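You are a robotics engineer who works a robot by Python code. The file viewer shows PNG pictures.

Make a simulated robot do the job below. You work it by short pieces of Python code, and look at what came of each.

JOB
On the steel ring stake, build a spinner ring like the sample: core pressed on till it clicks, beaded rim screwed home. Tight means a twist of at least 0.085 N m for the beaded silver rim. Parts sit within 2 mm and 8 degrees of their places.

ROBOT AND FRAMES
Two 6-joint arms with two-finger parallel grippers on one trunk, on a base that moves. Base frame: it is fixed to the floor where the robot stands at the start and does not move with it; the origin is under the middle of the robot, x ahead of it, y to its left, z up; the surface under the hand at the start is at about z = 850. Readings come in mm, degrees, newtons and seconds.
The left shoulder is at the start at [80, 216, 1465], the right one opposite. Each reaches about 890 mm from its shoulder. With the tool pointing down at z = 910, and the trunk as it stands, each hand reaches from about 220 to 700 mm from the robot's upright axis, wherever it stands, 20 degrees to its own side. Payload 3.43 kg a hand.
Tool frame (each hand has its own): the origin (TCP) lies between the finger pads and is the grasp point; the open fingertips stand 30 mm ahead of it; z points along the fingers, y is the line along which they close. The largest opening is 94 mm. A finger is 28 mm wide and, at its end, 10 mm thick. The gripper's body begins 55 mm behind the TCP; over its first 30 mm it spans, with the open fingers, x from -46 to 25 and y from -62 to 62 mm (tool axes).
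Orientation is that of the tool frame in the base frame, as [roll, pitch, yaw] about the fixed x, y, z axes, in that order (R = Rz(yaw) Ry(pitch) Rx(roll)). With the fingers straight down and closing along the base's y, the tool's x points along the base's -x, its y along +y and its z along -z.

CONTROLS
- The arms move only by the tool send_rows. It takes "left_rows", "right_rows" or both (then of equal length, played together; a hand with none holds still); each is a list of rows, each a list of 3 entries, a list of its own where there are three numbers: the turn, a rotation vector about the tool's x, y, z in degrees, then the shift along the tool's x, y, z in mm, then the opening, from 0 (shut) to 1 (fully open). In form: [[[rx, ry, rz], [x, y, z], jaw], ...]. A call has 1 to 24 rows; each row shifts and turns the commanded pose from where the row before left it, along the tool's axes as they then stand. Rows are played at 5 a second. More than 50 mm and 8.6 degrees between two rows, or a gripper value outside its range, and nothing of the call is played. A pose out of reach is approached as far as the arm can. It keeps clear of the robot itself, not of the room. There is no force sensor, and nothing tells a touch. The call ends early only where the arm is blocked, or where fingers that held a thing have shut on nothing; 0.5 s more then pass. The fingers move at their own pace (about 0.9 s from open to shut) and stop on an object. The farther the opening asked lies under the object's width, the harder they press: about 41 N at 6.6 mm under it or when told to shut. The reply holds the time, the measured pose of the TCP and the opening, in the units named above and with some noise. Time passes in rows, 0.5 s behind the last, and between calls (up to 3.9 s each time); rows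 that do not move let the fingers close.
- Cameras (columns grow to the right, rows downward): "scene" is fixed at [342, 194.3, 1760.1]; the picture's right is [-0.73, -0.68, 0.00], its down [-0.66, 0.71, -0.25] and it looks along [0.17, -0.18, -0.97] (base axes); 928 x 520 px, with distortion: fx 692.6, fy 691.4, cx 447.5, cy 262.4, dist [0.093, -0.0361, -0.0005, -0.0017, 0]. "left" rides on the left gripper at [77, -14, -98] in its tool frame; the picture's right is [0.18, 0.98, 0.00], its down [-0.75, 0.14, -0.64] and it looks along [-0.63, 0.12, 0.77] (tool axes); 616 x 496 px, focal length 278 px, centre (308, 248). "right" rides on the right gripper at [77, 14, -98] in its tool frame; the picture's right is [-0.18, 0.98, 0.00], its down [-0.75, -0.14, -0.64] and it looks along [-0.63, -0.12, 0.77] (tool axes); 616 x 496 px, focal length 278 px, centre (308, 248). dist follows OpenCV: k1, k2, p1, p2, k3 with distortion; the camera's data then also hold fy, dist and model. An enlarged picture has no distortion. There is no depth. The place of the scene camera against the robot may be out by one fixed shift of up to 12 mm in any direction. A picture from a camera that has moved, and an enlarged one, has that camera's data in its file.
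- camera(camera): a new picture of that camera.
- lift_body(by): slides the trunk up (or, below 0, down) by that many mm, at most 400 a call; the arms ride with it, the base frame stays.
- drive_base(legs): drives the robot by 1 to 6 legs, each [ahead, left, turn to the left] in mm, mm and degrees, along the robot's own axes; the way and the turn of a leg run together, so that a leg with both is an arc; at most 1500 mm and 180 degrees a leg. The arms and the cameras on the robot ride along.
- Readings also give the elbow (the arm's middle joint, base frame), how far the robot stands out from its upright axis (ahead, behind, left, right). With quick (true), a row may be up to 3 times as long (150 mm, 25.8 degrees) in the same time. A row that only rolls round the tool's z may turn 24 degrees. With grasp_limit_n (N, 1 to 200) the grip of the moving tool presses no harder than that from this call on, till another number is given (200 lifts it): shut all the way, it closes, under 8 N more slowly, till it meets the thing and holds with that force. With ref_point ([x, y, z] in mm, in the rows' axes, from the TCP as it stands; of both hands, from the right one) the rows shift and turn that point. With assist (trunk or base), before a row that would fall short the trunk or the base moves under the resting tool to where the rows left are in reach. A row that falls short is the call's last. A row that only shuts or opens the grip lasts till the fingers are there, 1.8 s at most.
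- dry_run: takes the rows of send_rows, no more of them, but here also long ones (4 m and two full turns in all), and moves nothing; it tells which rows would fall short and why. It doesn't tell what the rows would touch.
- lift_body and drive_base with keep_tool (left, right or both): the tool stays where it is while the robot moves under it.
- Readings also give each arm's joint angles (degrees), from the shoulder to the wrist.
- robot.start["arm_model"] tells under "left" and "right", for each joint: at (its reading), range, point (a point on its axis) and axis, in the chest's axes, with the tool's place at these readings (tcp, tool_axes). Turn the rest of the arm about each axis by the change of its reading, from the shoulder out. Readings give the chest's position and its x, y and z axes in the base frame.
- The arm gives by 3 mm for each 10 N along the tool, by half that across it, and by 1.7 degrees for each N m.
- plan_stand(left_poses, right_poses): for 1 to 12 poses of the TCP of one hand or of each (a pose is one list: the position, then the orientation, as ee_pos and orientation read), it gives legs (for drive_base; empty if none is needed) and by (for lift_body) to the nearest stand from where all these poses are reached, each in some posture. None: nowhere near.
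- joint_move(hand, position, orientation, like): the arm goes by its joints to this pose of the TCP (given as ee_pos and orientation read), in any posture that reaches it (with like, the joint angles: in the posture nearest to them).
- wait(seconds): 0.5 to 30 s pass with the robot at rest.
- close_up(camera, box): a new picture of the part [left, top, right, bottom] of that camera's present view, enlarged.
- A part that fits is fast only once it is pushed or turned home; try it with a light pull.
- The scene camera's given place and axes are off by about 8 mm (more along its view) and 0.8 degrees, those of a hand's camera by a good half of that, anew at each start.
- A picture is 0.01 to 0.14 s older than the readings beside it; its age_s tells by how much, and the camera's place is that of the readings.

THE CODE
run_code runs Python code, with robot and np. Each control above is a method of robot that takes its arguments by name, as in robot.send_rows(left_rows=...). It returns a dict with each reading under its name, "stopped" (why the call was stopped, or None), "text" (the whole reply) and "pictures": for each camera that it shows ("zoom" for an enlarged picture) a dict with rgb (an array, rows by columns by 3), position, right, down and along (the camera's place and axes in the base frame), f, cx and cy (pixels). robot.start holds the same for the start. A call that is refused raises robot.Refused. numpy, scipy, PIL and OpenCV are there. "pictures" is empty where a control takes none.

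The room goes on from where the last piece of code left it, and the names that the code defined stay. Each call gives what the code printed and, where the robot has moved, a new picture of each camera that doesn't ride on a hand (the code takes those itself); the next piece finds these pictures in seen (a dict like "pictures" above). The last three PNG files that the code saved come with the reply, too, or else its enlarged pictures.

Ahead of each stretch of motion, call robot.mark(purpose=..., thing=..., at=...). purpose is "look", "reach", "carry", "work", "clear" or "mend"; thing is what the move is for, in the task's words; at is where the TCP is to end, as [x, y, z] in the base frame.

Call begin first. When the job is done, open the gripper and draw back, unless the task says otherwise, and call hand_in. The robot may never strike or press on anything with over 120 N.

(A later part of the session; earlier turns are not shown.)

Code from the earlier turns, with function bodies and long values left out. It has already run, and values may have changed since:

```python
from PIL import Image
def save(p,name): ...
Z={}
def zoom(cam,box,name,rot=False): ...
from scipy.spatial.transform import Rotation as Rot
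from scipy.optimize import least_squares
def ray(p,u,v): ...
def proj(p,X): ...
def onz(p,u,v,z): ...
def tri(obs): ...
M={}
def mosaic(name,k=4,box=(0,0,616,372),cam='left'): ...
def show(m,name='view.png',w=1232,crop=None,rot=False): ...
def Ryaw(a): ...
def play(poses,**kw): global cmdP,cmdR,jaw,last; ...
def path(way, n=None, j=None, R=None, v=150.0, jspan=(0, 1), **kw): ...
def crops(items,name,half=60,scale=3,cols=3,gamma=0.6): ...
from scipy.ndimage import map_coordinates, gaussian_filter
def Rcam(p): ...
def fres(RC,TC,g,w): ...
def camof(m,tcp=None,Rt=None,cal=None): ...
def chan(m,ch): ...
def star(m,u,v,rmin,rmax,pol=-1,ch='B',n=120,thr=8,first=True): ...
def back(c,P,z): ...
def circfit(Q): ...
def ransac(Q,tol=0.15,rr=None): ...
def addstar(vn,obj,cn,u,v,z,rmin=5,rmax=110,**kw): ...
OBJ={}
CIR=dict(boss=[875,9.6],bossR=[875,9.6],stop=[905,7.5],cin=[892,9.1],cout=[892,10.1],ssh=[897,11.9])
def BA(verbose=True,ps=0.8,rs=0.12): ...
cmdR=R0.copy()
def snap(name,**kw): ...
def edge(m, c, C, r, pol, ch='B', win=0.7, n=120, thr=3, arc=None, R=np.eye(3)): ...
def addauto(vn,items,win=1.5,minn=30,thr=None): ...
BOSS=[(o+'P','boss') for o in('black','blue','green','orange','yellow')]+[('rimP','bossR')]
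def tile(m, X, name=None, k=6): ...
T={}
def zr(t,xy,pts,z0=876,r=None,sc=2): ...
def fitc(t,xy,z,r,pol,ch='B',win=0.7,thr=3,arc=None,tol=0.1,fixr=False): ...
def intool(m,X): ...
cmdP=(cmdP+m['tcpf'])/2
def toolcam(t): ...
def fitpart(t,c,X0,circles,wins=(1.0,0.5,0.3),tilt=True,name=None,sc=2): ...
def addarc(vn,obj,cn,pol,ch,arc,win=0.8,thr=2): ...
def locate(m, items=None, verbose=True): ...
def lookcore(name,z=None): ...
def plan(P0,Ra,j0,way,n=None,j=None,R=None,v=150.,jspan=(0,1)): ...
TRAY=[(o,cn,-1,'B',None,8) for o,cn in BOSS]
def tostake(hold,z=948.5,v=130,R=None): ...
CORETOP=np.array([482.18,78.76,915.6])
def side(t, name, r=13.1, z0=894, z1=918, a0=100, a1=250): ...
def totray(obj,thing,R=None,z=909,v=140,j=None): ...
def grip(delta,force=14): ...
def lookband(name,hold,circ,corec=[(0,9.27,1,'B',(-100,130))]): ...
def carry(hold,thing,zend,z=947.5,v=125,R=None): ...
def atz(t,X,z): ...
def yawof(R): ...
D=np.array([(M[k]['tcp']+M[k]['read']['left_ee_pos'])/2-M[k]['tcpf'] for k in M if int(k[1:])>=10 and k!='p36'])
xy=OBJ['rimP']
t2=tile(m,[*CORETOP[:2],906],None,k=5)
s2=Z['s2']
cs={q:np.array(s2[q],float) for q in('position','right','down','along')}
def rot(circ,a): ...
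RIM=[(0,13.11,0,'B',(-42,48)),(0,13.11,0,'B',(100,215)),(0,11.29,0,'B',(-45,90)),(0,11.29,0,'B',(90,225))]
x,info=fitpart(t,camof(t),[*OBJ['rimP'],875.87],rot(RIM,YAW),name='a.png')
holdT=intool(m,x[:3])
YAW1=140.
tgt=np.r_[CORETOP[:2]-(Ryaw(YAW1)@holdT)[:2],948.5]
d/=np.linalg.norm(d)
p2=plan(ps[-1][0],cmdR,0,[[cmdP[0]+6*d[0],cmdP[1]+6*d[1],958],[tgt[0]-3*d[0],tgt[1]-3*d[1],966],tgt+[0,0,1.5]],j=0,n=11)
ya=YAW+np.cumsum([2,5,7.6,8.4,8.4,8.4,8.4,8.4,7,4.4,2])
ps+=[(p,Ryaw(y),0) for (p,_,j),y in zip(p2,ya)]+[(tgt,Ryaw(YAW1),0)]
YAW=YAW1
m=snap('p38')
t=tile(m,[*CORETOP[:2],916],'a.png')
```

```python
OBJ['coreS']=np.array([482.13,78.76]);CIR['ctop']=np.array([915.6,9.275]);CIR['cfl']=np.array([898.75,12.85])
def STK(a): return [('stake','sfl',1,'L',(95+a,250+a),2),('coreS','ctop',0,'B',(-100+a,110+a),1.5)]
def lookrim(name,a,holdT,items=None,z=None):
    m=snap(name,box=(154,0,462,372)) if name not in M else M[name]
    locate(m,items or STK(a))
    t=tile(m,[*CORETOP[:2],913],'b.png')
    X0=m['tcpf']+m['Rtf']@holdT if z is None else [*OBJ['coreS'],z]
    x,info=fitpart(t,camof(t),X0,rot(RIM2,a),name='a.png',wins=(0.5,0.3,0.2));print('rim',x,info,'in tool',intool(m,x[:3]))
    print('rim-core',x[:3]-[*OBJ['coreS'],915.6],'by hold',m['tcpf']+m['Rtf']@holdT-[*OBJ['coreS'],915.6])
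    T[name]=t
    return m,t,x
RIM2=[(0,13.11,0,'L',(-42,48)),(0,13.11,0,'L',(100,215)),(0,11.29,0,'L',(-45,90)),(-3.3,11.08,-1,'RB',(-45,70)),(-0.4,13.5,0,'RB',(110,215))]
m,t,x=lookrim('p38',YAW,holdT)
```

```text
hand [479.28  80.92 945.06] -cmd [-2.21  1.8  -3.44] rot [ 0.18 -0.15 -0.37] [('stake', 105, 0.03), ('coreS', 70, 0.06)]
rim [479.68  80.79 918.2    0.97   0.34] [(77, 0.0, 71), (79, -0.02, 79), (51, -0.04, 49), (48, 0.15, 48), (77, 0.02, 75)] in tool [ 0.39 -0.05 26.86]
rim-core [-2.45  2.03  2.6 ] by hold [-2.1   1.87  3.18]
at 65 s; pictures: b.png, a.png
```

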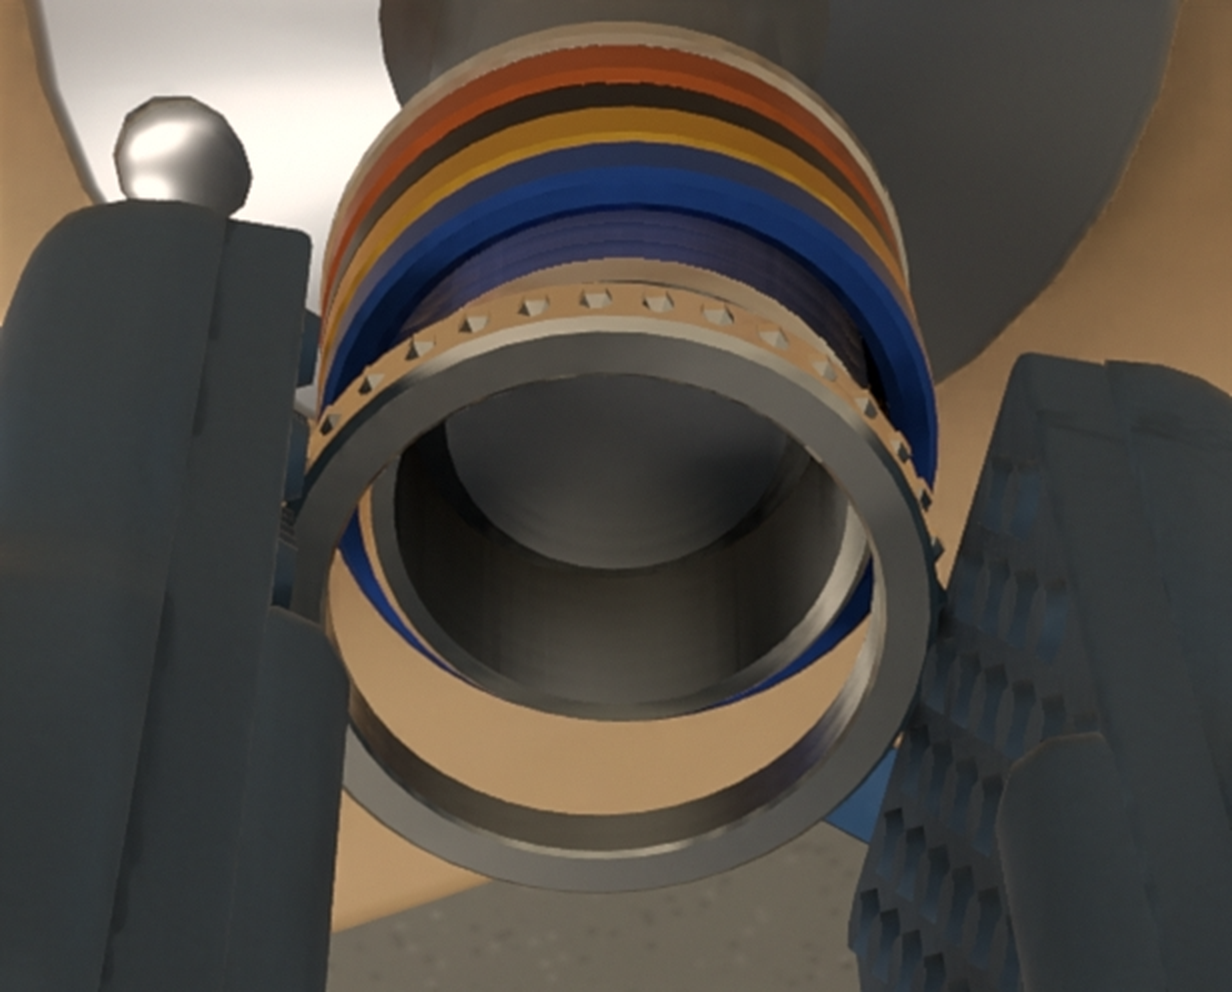

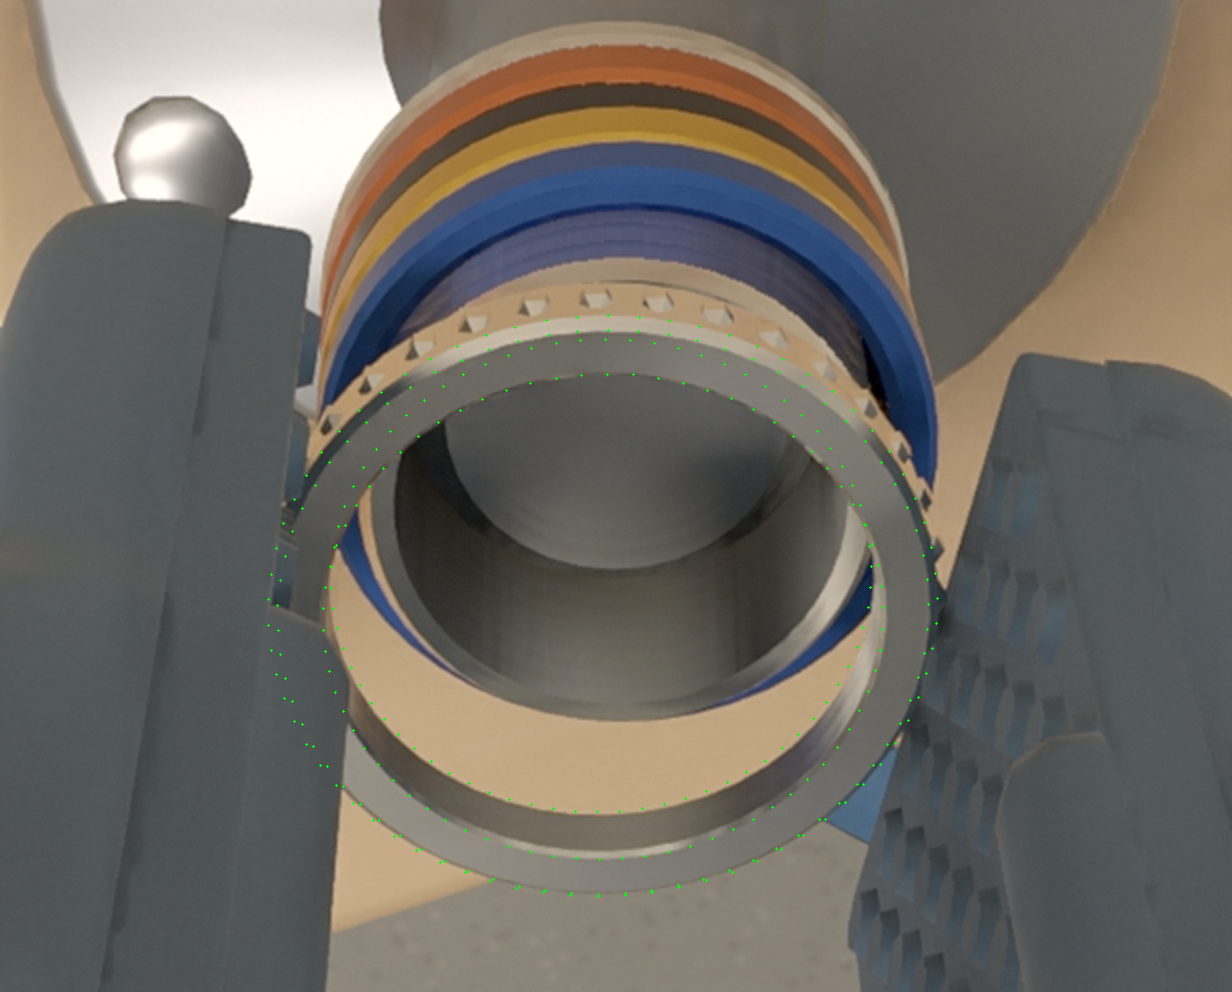

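```python
CS=[(0,9.275,1,'L',(-100,-55)),(0,9.275,1,'L',(45,100)),(0,10.27,1,'RB',(-25,15)),(-0.78,10.77,-1,'RB',(130,215)),(-7.9,7.38,-1,'L',(-75,40)),(-16.85,12.85,1,'B',(110,235))]
t=dict(T['p38']);t['tcpf']=(m['tcp']+m['read']['left_ee_pos'])/2;print(m['tcp'],m['read']['left_ee_pos']);c=camof(t)
for z in (914.5,915.6,917,918):
    X0=back(c,np.array([[310,255.]]),z)[0]
    xx,info=fitpart(t,c,X0,rot(CS,YAW),tilt=False,name='a.png');print(xx,info,'hand',t['tcpf']+[*OBJ['coreS'],915.6]-xx[:3])
```

```text
[480.86  81.45 946.76] [481.5, 80.1, 947.3]
[483.55  78.7  915.35   0.     0.  ] [(80, -0.0, 77), (80, -0.0, 80), (80, -0.02, 59), (80, 0.02, 80), (80, 0.02, 80), (80, -0.02, 71)] hand [479.76  80.83 947.28]
[483.55  78.7  915.35   0.     0.  ] [(80, -0.0, 77), (80, -0.0, 80), (80, -0.02, 59), (80, 0.02, 80), (80, 0.02, 80), (80, -0.02, 71)] hand [479.76  80.83 947.28]
[483.55  78.7  915.35   0.     0.  ] [(80, 0.0, 76), (80, 0.0, 80), (80, -0.02, 62), (80, 0.02, 80), (80, 0.02, 80), (80, -0.02, 68)] hand [479.76  80.83 947.28]
[483.55  78.7  915.35   0.     0.  ] [(80, 0.0, 76), (80, 0.0, 80), (80, -0.02, 59), (80, 0.02, 80), (80, 0.02, 80), (80, -0.02, 69)] hand [479.76  80.83 947.29]
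at 65 s; pictures: a.png
```

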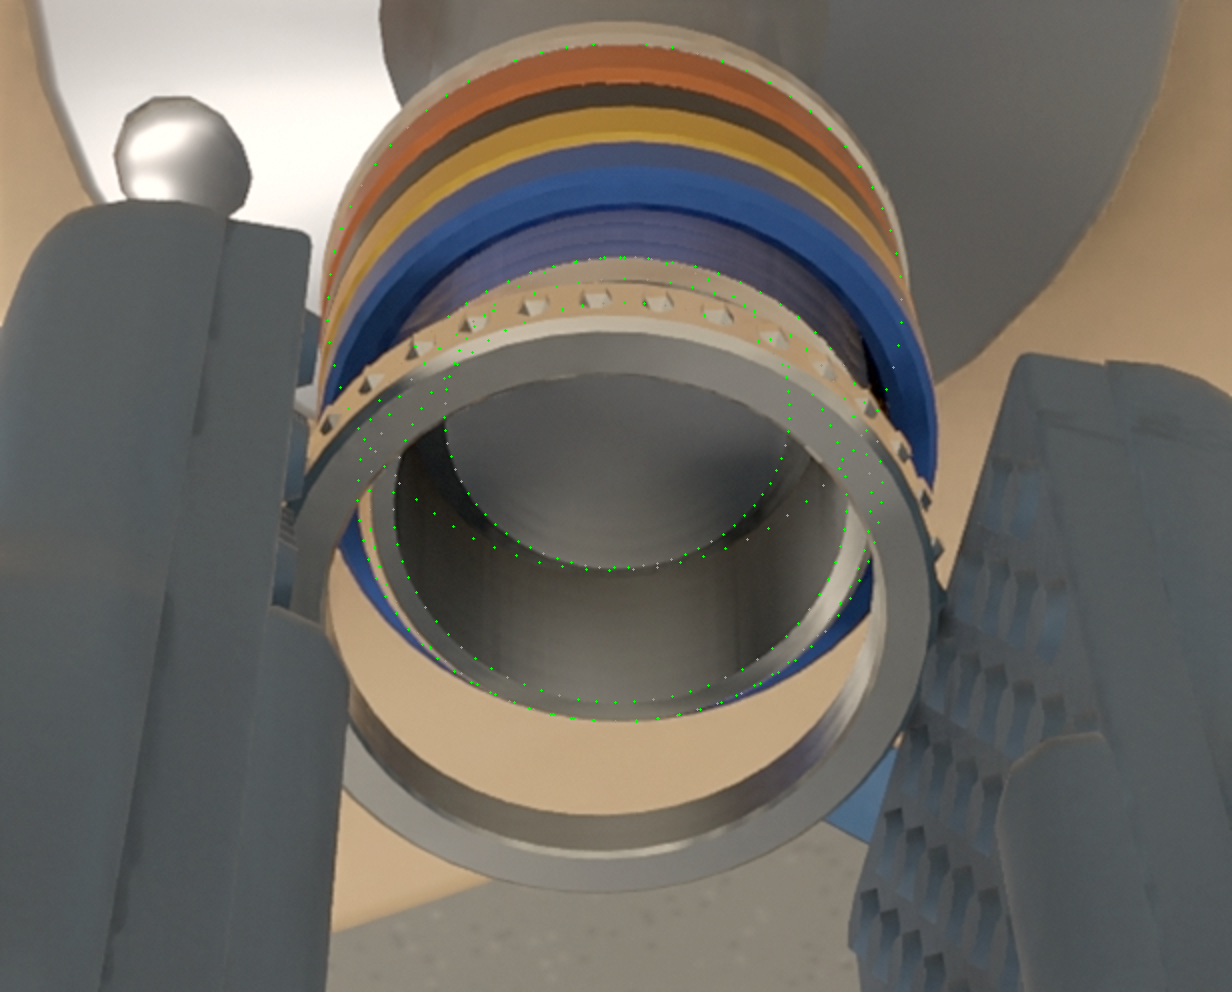

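```python
def look2(name,a,circ=None,rimc=None,z=None,guess=None):
    m=snap(name,box=(231,124,385,248))
    m['Rtf']=Rot.concatenate([Rot.from_matrix(m['Rt']),Rot.from_euler('xyz',m['read']['left_orientation'],degrees=True)]).mean().as_matrix()
    t=tile(m,[*CORETOP[:2],913],'b.png');c=camof(t);C0=np.r_[OBJ['coreS'],915.6];best=None
    for dx in(-1.2,0,1.2):
        for dy in(-1.2,0,1.2):
            xx,info=fitpart(t,c,C0+[dx+.6*(1-np.cos(np.radians(a))),dy-.6*np.sin(np.radians(a)),0],rot(circ or CS,a),tilt=False);sc=sum(i[2] for i in info if i and abs(i[1])<0.07)
            if best is None or sc>best[0]: best=(sc,xx,info)
    sc,xx,info=best;fitpart(t,c,xx[:3],rot(circ or CS,a),tilt=False,name='c.png',wins=(0.3,))
    rd=m['tcpf'].copy();m['tcpf']=t['tcpf']=rd+C0-xx[:3]
    print('core fit',info,'\nhand',m['tcpf'],'-cmd',m['tcpf']-cmdP,'-read',m['tcpf']-rd,'rot',Rot.from_matrix(m['Rtf']@cmdR.T).as_rotvec(degrees=True))
    X0=m['tcpf']+m['Rtf']@holdT if z is None else [*OBJ['coreS'],z]
    x,info=fitpart(t,camof(t),X0,rot(rimc or RIM2,a),name='a.png',wins=(0.5,0.3,0.2));print('rim',x,info,'in tool',intool(m,x[:3]))
    print('rim-core',x[:3]-C0,'by hold',m['tcpf']+m['Rtf']@holdT-C0)
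    T[name]=t
    return m,t,x
RIM2=[(0,13.11,0,'L',(100,215)),(0,11.29,0,'L',(-45,90)),(-3.3,11.2,-1,'RB',(-45,70)),(-0.4,13.5,0,'RB',(110,215))]
r=play([(cmdP+[1.3,-1.0,-0.5],cmdR,0),(cmdP+[1.6,-1.25,-1.4],cmdR,0)])
m,t,x=look2('p39',YAW,circ=CS[:3]+CS[4:])
```

```text
t 65.9 stop None cmd [483.09  77.87 947.1 ] err [-0.19  1.43 -0.7 ] rot err [-0.05 -0.22 -0.38] open 26.4 q [-22.9, -0.2, 0.0, 105.7, -0.1, -105.3, 162.6] chest [77.9, -0.3, 1464.5]
core fit [(80, 0.02, 80), (80, 0.02, 76), (80, -0.04, 79), (80, 0.0, 80), (80, -0.0, 64)] 
hand [481.56  79.35 945.82] -cmd [-1.53  1.48 -1.28] -read [-1.63 -0.15 -0.37] rot [-0.01 -0.25 -0.41]
rim [481.94  79.16 918.84   0.8    0.42] [(80, -0.02, 80), (58, -0.06, 56), (75, 0.02, 74), (78, 0.02, 78)] in tool [ 0.32 -0.02 26.99]
rim-core [-0.19  0.4   3.24] by hold [0.23 0.22 3.95]
at 66 s; pictures: scene, b.png, c.png, a.png
```

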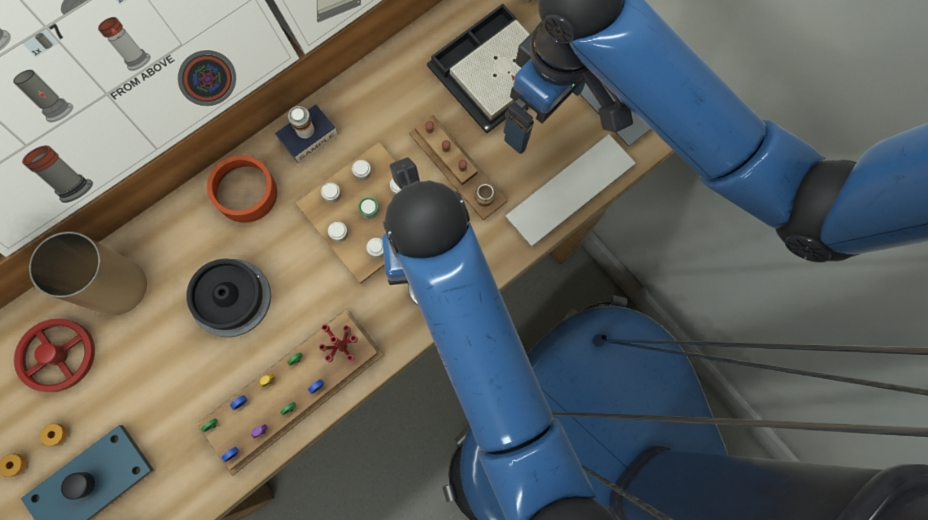

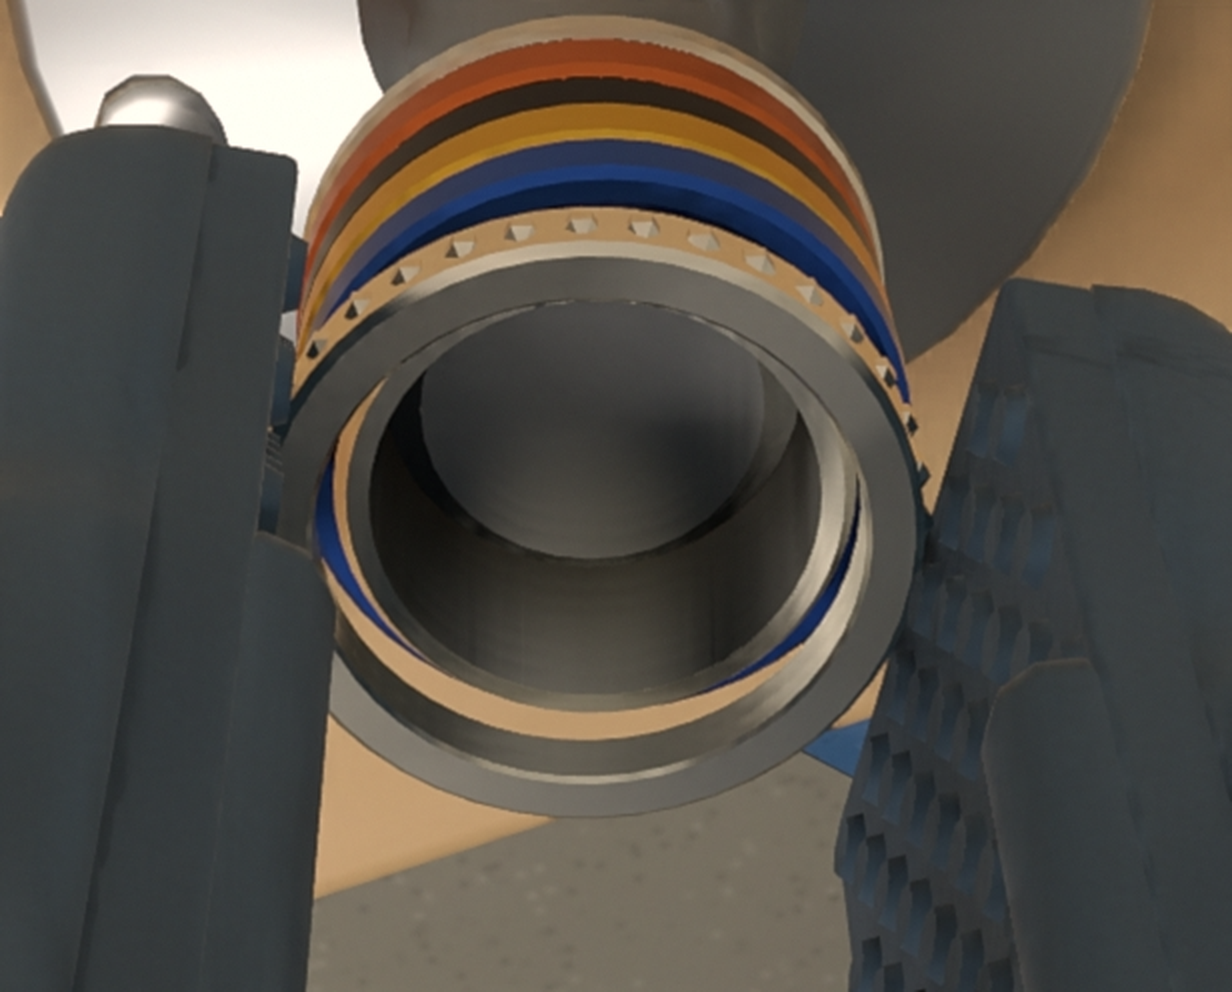

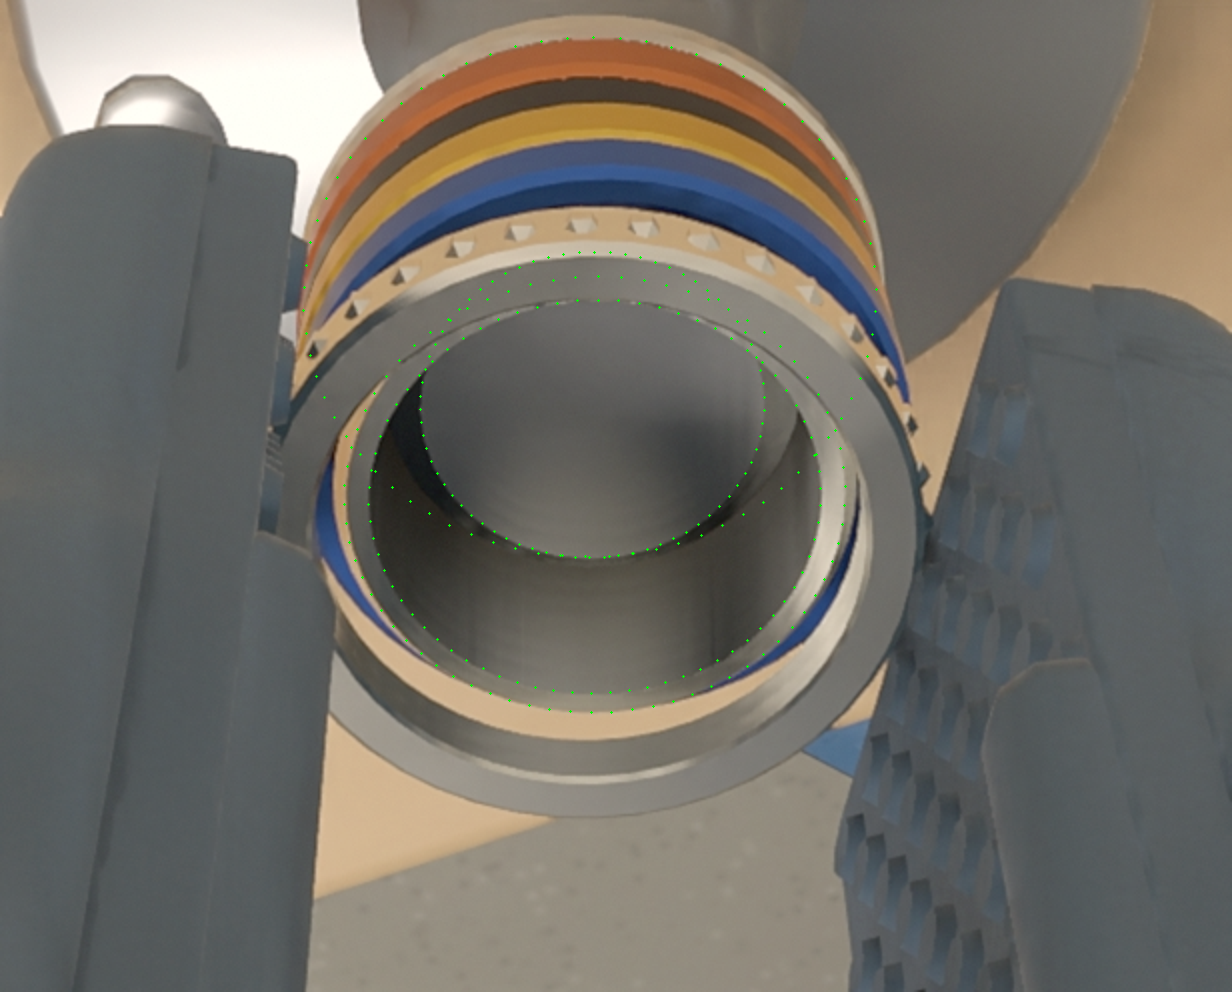

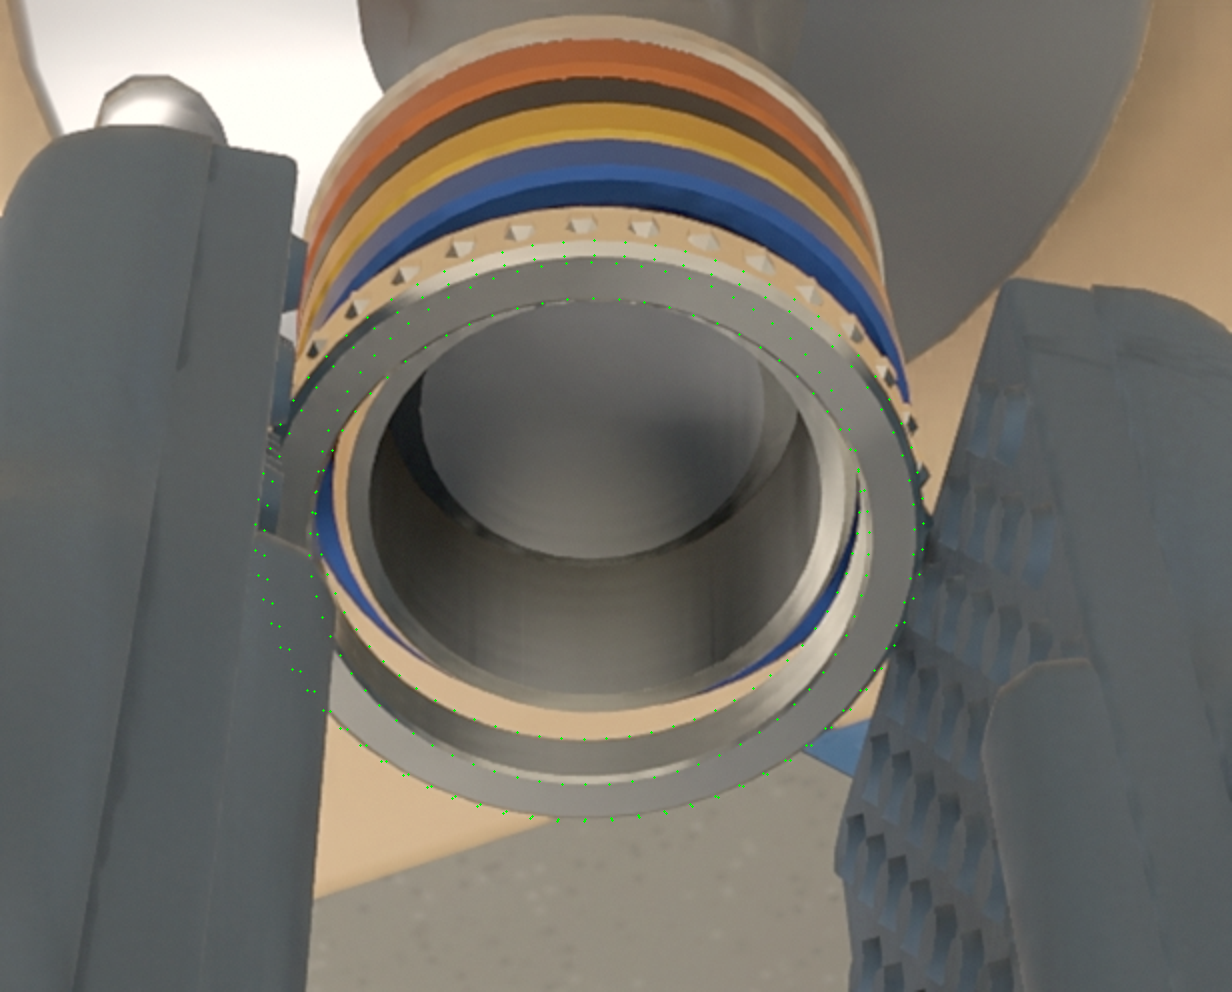

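```python
holdT=np.array([0.55,-0.1,26.6])
r=play([(cmdP+[0,0,-1.3],cmdR,0),(cmdP+[0,0,-2.5],cmdR,0)])
CS2=CS[:2]+CS[4:]
m,t,x=look2('p40',YAW,circ=CS2)
```

```text
t 66.6 stop None cmd [483.09  77.87 944.6 ] err [ 0.21  1.13 -0.5 ] rot err [ 0.01 -0.14  0.02] open 26.4 q [-23.0, 0.0, 0.0, 105.1, -0.1, -105.1, 163.1] chest [76.6, 0.4, 1463.6]
core fit [(80, -0.0, 80), (80, -0.0, 80), (80, -0.0, 80), (80, 0.02, 69)] 
hand [481.28  79.19 944.03] -cmd [-1.81  1.32 -0.57] -read [-1.54 -0.14 -0.11] rot [ 0.07 -0.07  0.  ]
rim [481.39  79.11 916.63   0.74   0.87] [(79, -0.02, 79), (64, -0.05, 57), (56, 0.02, 52), (79, 0.02, 79)] in tool [ 0.13  0.04 27.41]
rim-core [-0.74  0.35  1.03] by hold [-0.33  0.18  1.83]
at 67 s; pictures: scene, b.png, c.png, a.png
```

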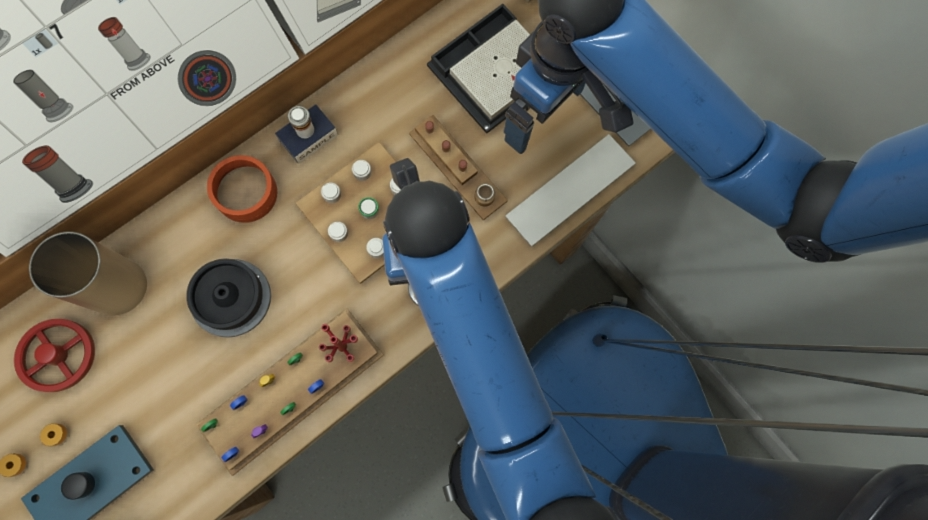

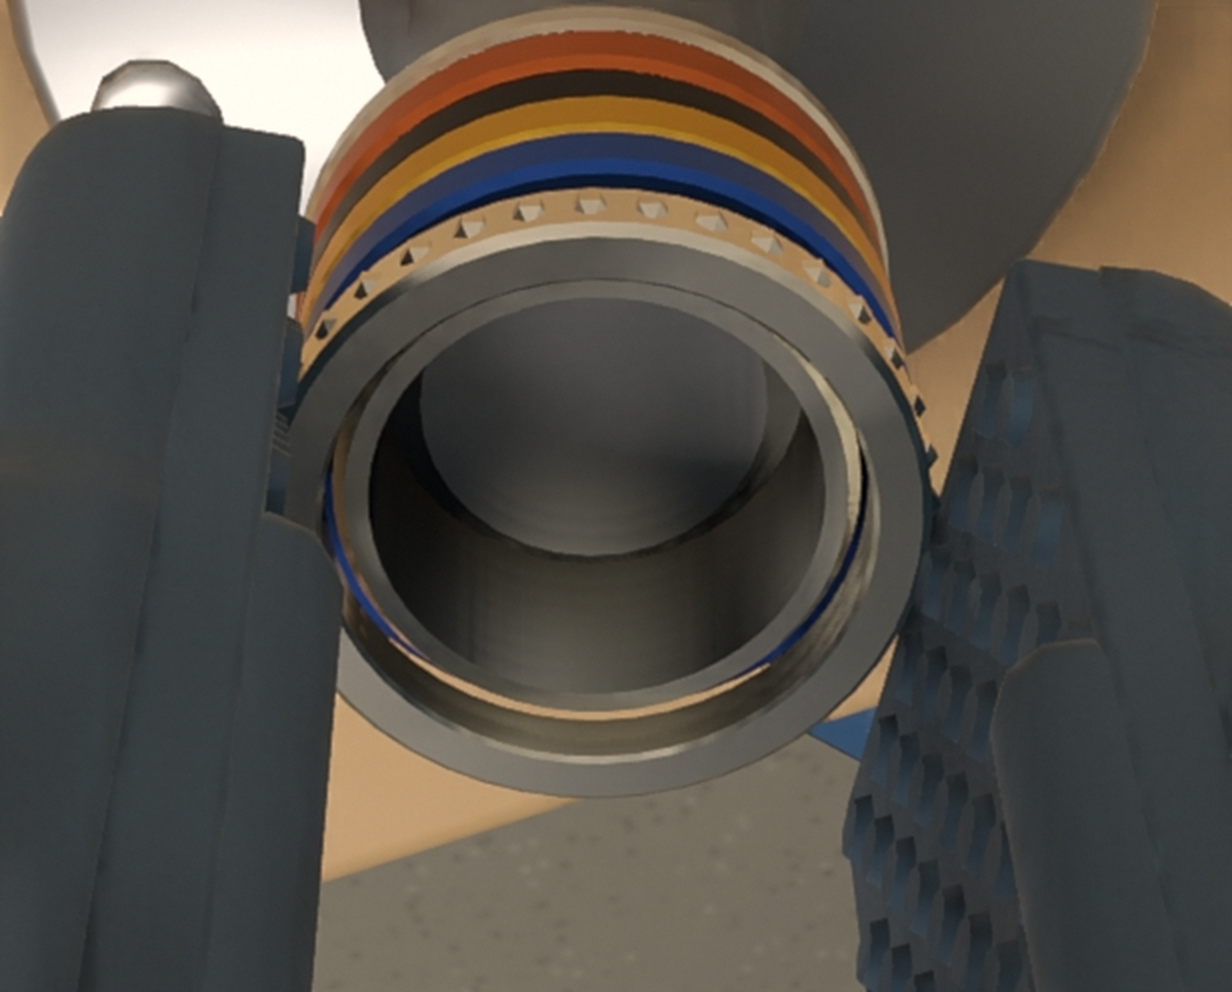

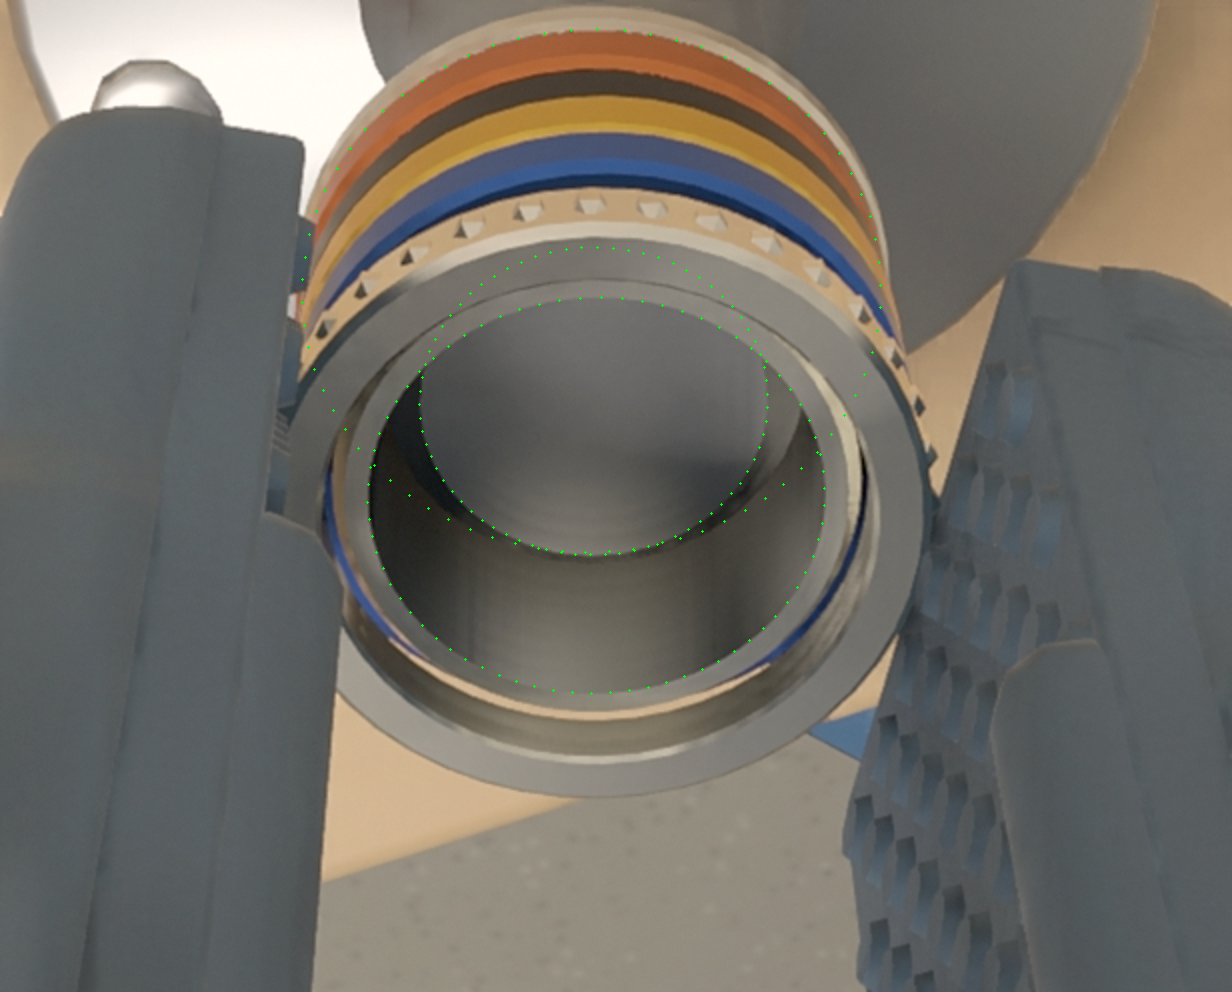

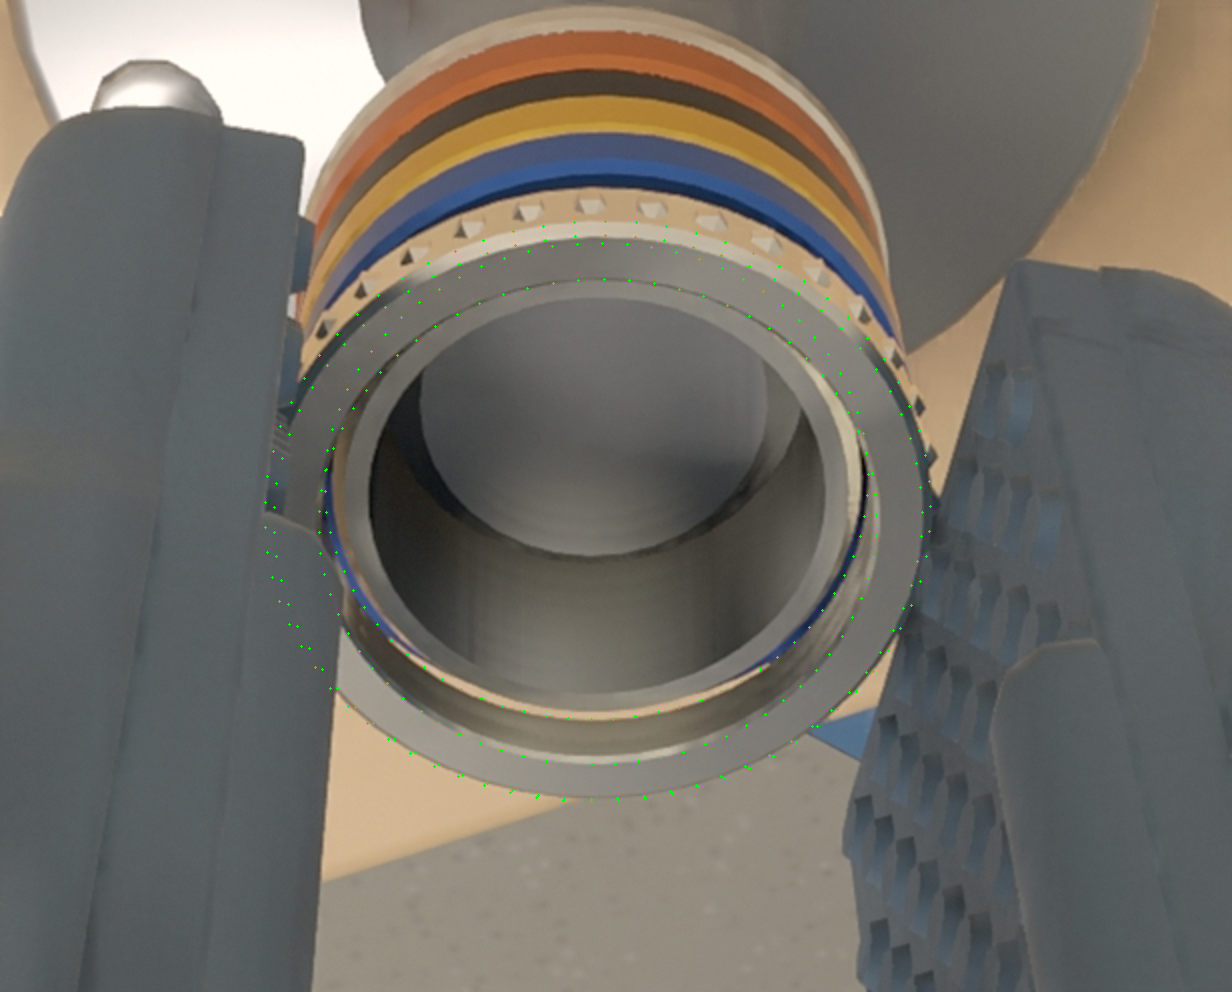

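```python
holdT=np.array([0.76,-0.16,26.28])
def turn(y1,P1,step=16,j=0,**kw):
    global YAW
    def mk(step):
        n=int(np.ceil(abs(y1-YAW)/step))+1;w=np.ones(n);w[0]=w[-1]=0.5;e=np.cumsum(w)/w.sum()
        return [(cmdP+(np.array(P1)-cmdP)*u,Ryaw(YAW+(y1-YAW)*u),j) for u in e]
    try: r=play(mk(step),**kw)
    except robot.Refused as e:
        print('refused:',e);r=play(mk(8.4),**kw)
    YAW=y1;return r
robot.mark(purpose='work',thing='beaded silver rim',at=[482.9,78.8,942])
r=turn(17,[482.9,78.6,944.4])
CS3=[(0,9.275,1,'L',(-100,-20)),(0,9.275,1,'L',(20,110)),(0,9.275,1,'L',(130,230))]+CS[4:]
m,t,x=look2('p41',YAW,circ=CS3,rimc=RIM)
```

```text
t 68.7 stop None cmd [482.9  78.6 944.4] err [ 0.2  0.9 -0.7] rot err [ 0.06 -0.19 -0.08] open 26.4 q [-22.9, -0.4, 0.0, 105.5, -0.1, -104.9, 40.0] chest [78.3, -0.5, 1464.7]
core fit [(80, 0.0, 80), (80, -0.0, 80), (66, -0.0, 66), (44, -0.03, 14), (70, -0.0, 59)] 
hand [482.79  79.15 943.99] -cmd [-0.11  0.55 -0.41] -read [-0.02  0.07  0.82] rot [ 0.   -0.17 -0.03]
rim [482.36  78.86 917.41  -0.13   0.52] [(80, -0.02, 80), (70, 0.02, 69), (69, 0.02, 69), (62, -0.02, 57)] in tool [ 0.57 -0.12 26.59]
rim-core [0.23 0.1  1.81] by hold [0.05 0.01 2.11]
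at 69 s; pictures: scene, b.png, c.png, a.png
```

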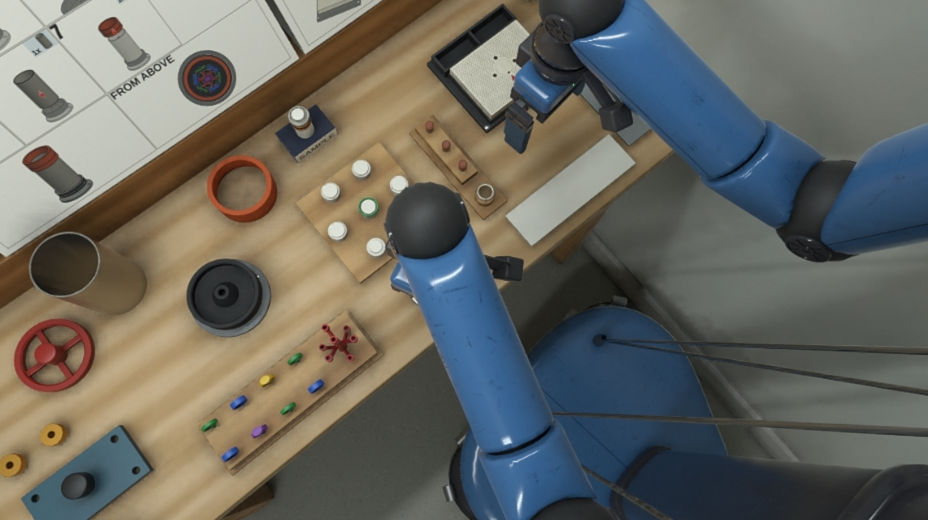

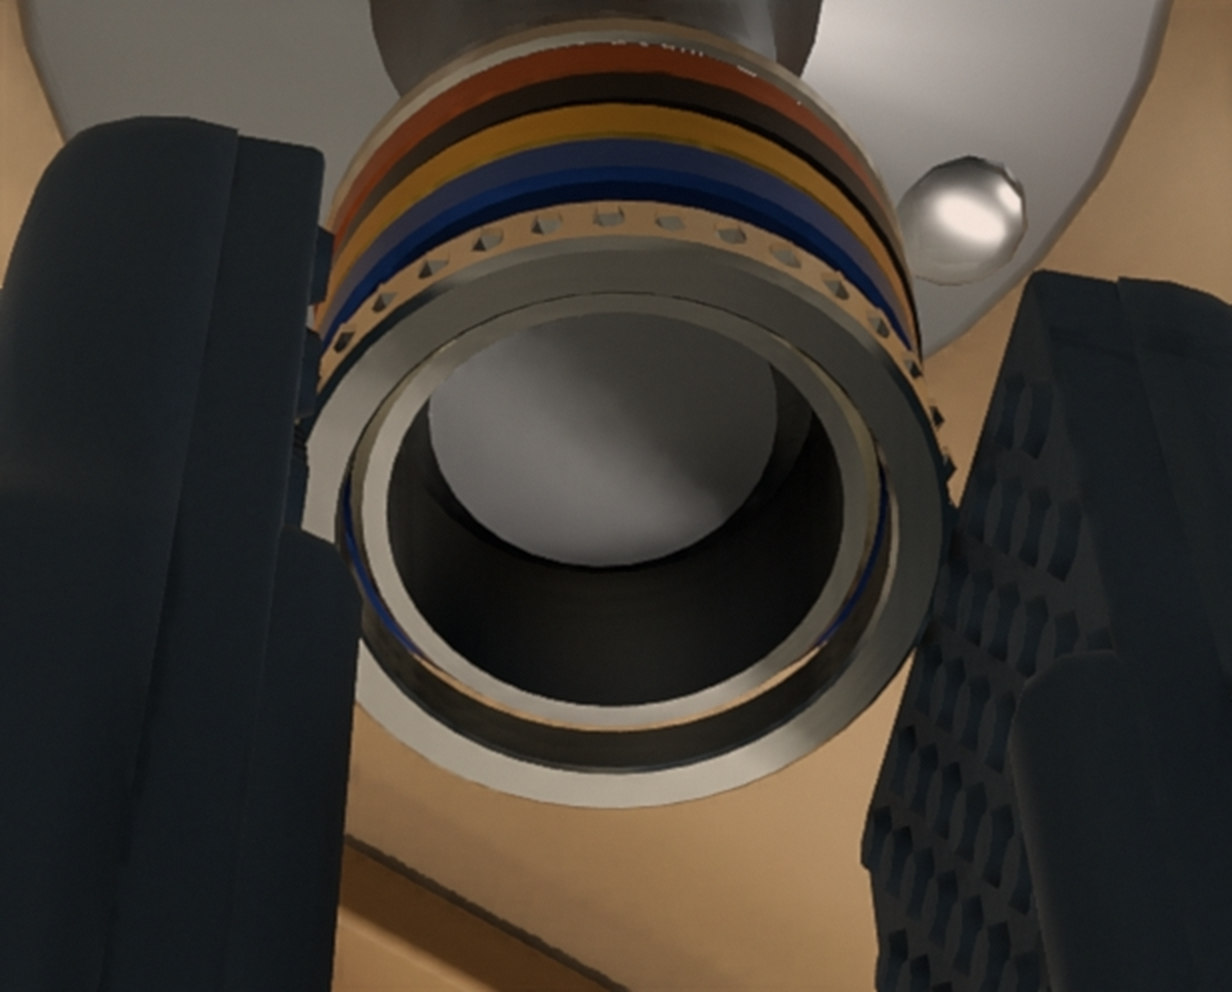

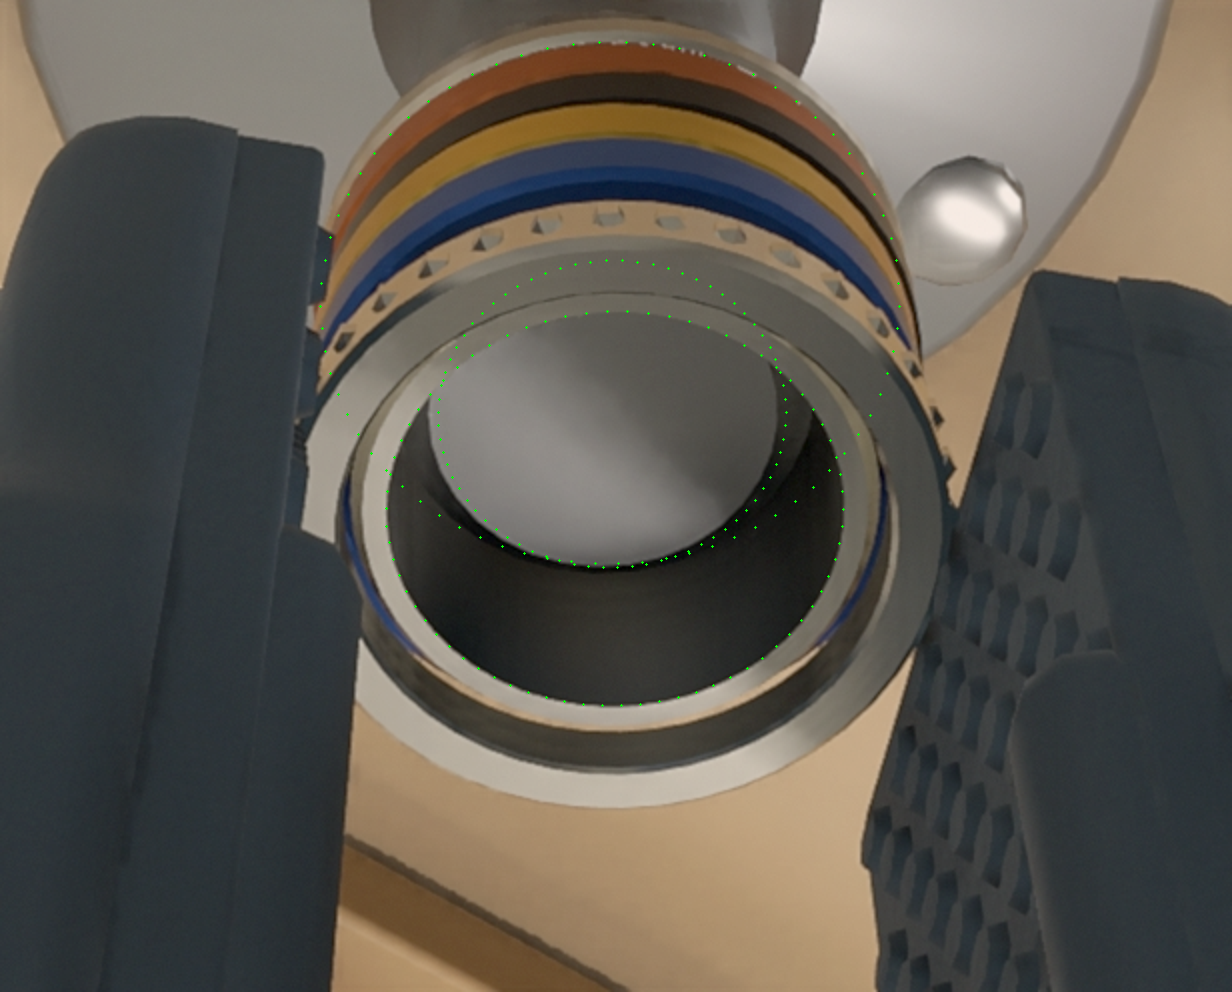

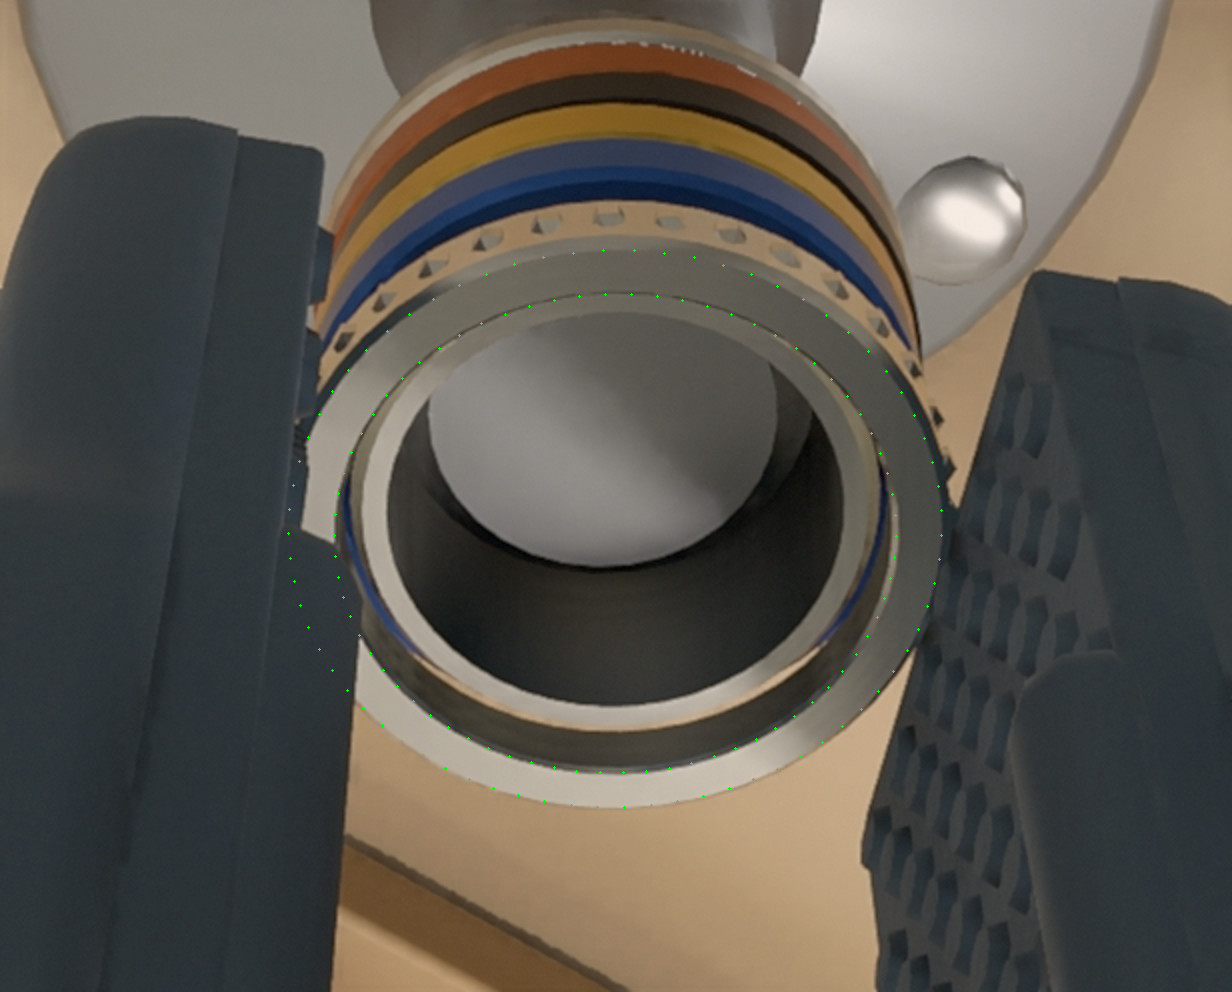

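```python
mm=snap('p41b');locate(mm,[(o,cn,-1,'B',None,10) for o,cn in BOSS]+[('stake','sfl',1,'L',(105,270),2)])
tt=tile(mm,[*CORETOP[:2],910],'b.png')
print('core',fitpart(tt,camof(tt),CORETOP,rot(CS3[:3]+CS3[4:],YAW),tilt=False))
print('core tilt',fitpart(tt,camof(tt),CORETOP,rot(CS3[:3]+CS3[4:],YAW),tilt=True))
print('pin',fitc(tt,OBJ['stake'],907.7,7.38,-1,ch='L',arc=(-90+YAW,100+YAW))[:4])
def rimh(t,a):
    c=camof(t);cc=fitc(t,OBJ['coreS'],915.6,9.275,0,ch='L',thr=1.5,win=0.5)[0]
    best=None
    for z in np.arange(915,918.6,0.5):
        P1=edge(t,c,[*cc,z],11.29,1,ch='L',win=0.25,arc=(a-45,a+60),thr=1.5);P2=edge(t,c,[*cc,z-0.4],13.5,1,ch='RB',win=0.3,arc=(a+125,a+215),thr=1.5)
        if len(P2)<20: continue
        s=least_squares(lambda x:np.linalg.norm(back(c,P2,x[0]-0.4)[:,:2]-cc,axis=1)-13.5,[z],loss='cauchy',f_scale=0.05)
        g=map_coordinates(chan(t,'RB'),[P2[:,1]-1.5,P2[:,0]],order=1)-map_coordinates(chan(t,'RB'),[P2[:,1]+1.5,P2[:,0]],order=1)
        sc=g[abs(s.fun)<0.1].sum()
        if best is None or sc>best[0]: best=(sc,s.x[0]-915.6)
    return round(best[1],2)
print(rimh(T['p40'],140),rimh(T['p41'],17))
side(tt,'a.png',z1=922);show(mm)
```

```text
hand [482.66  79.63 943.57] -cmd [-0.24  1.03 -0.83] rot [ 0.   -0.27 -0.03] [('blackP', 88, 0.05), ('greenP', 48, 0.04), ('orangeP', 49, 0.06), ('rimP', 67, 0.03), ('stake', 109, 0.02)]
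core (array([482.05,  79.24, 915.2 ,   0.  ,  -0.  ]), [(80, 0.0, 80), (80, -0.0, 80), (65, -0.0, 65), (70, -0.0, 58)])
core tilt (array([482.04,  79.24, 915.21,   0.06,  -0.03]), [(80, -0.0, 80), (80, -0.0, 80), (65, -0.0, 65), (70, 0.0, 58)])
pin (array([481.98,  78.71]), np.float64(7.357311583373328), 178, np.float64(0.015255929959957528))
2.41 2.33
at 69 s; pictures: b.png, a.png, view.png
```

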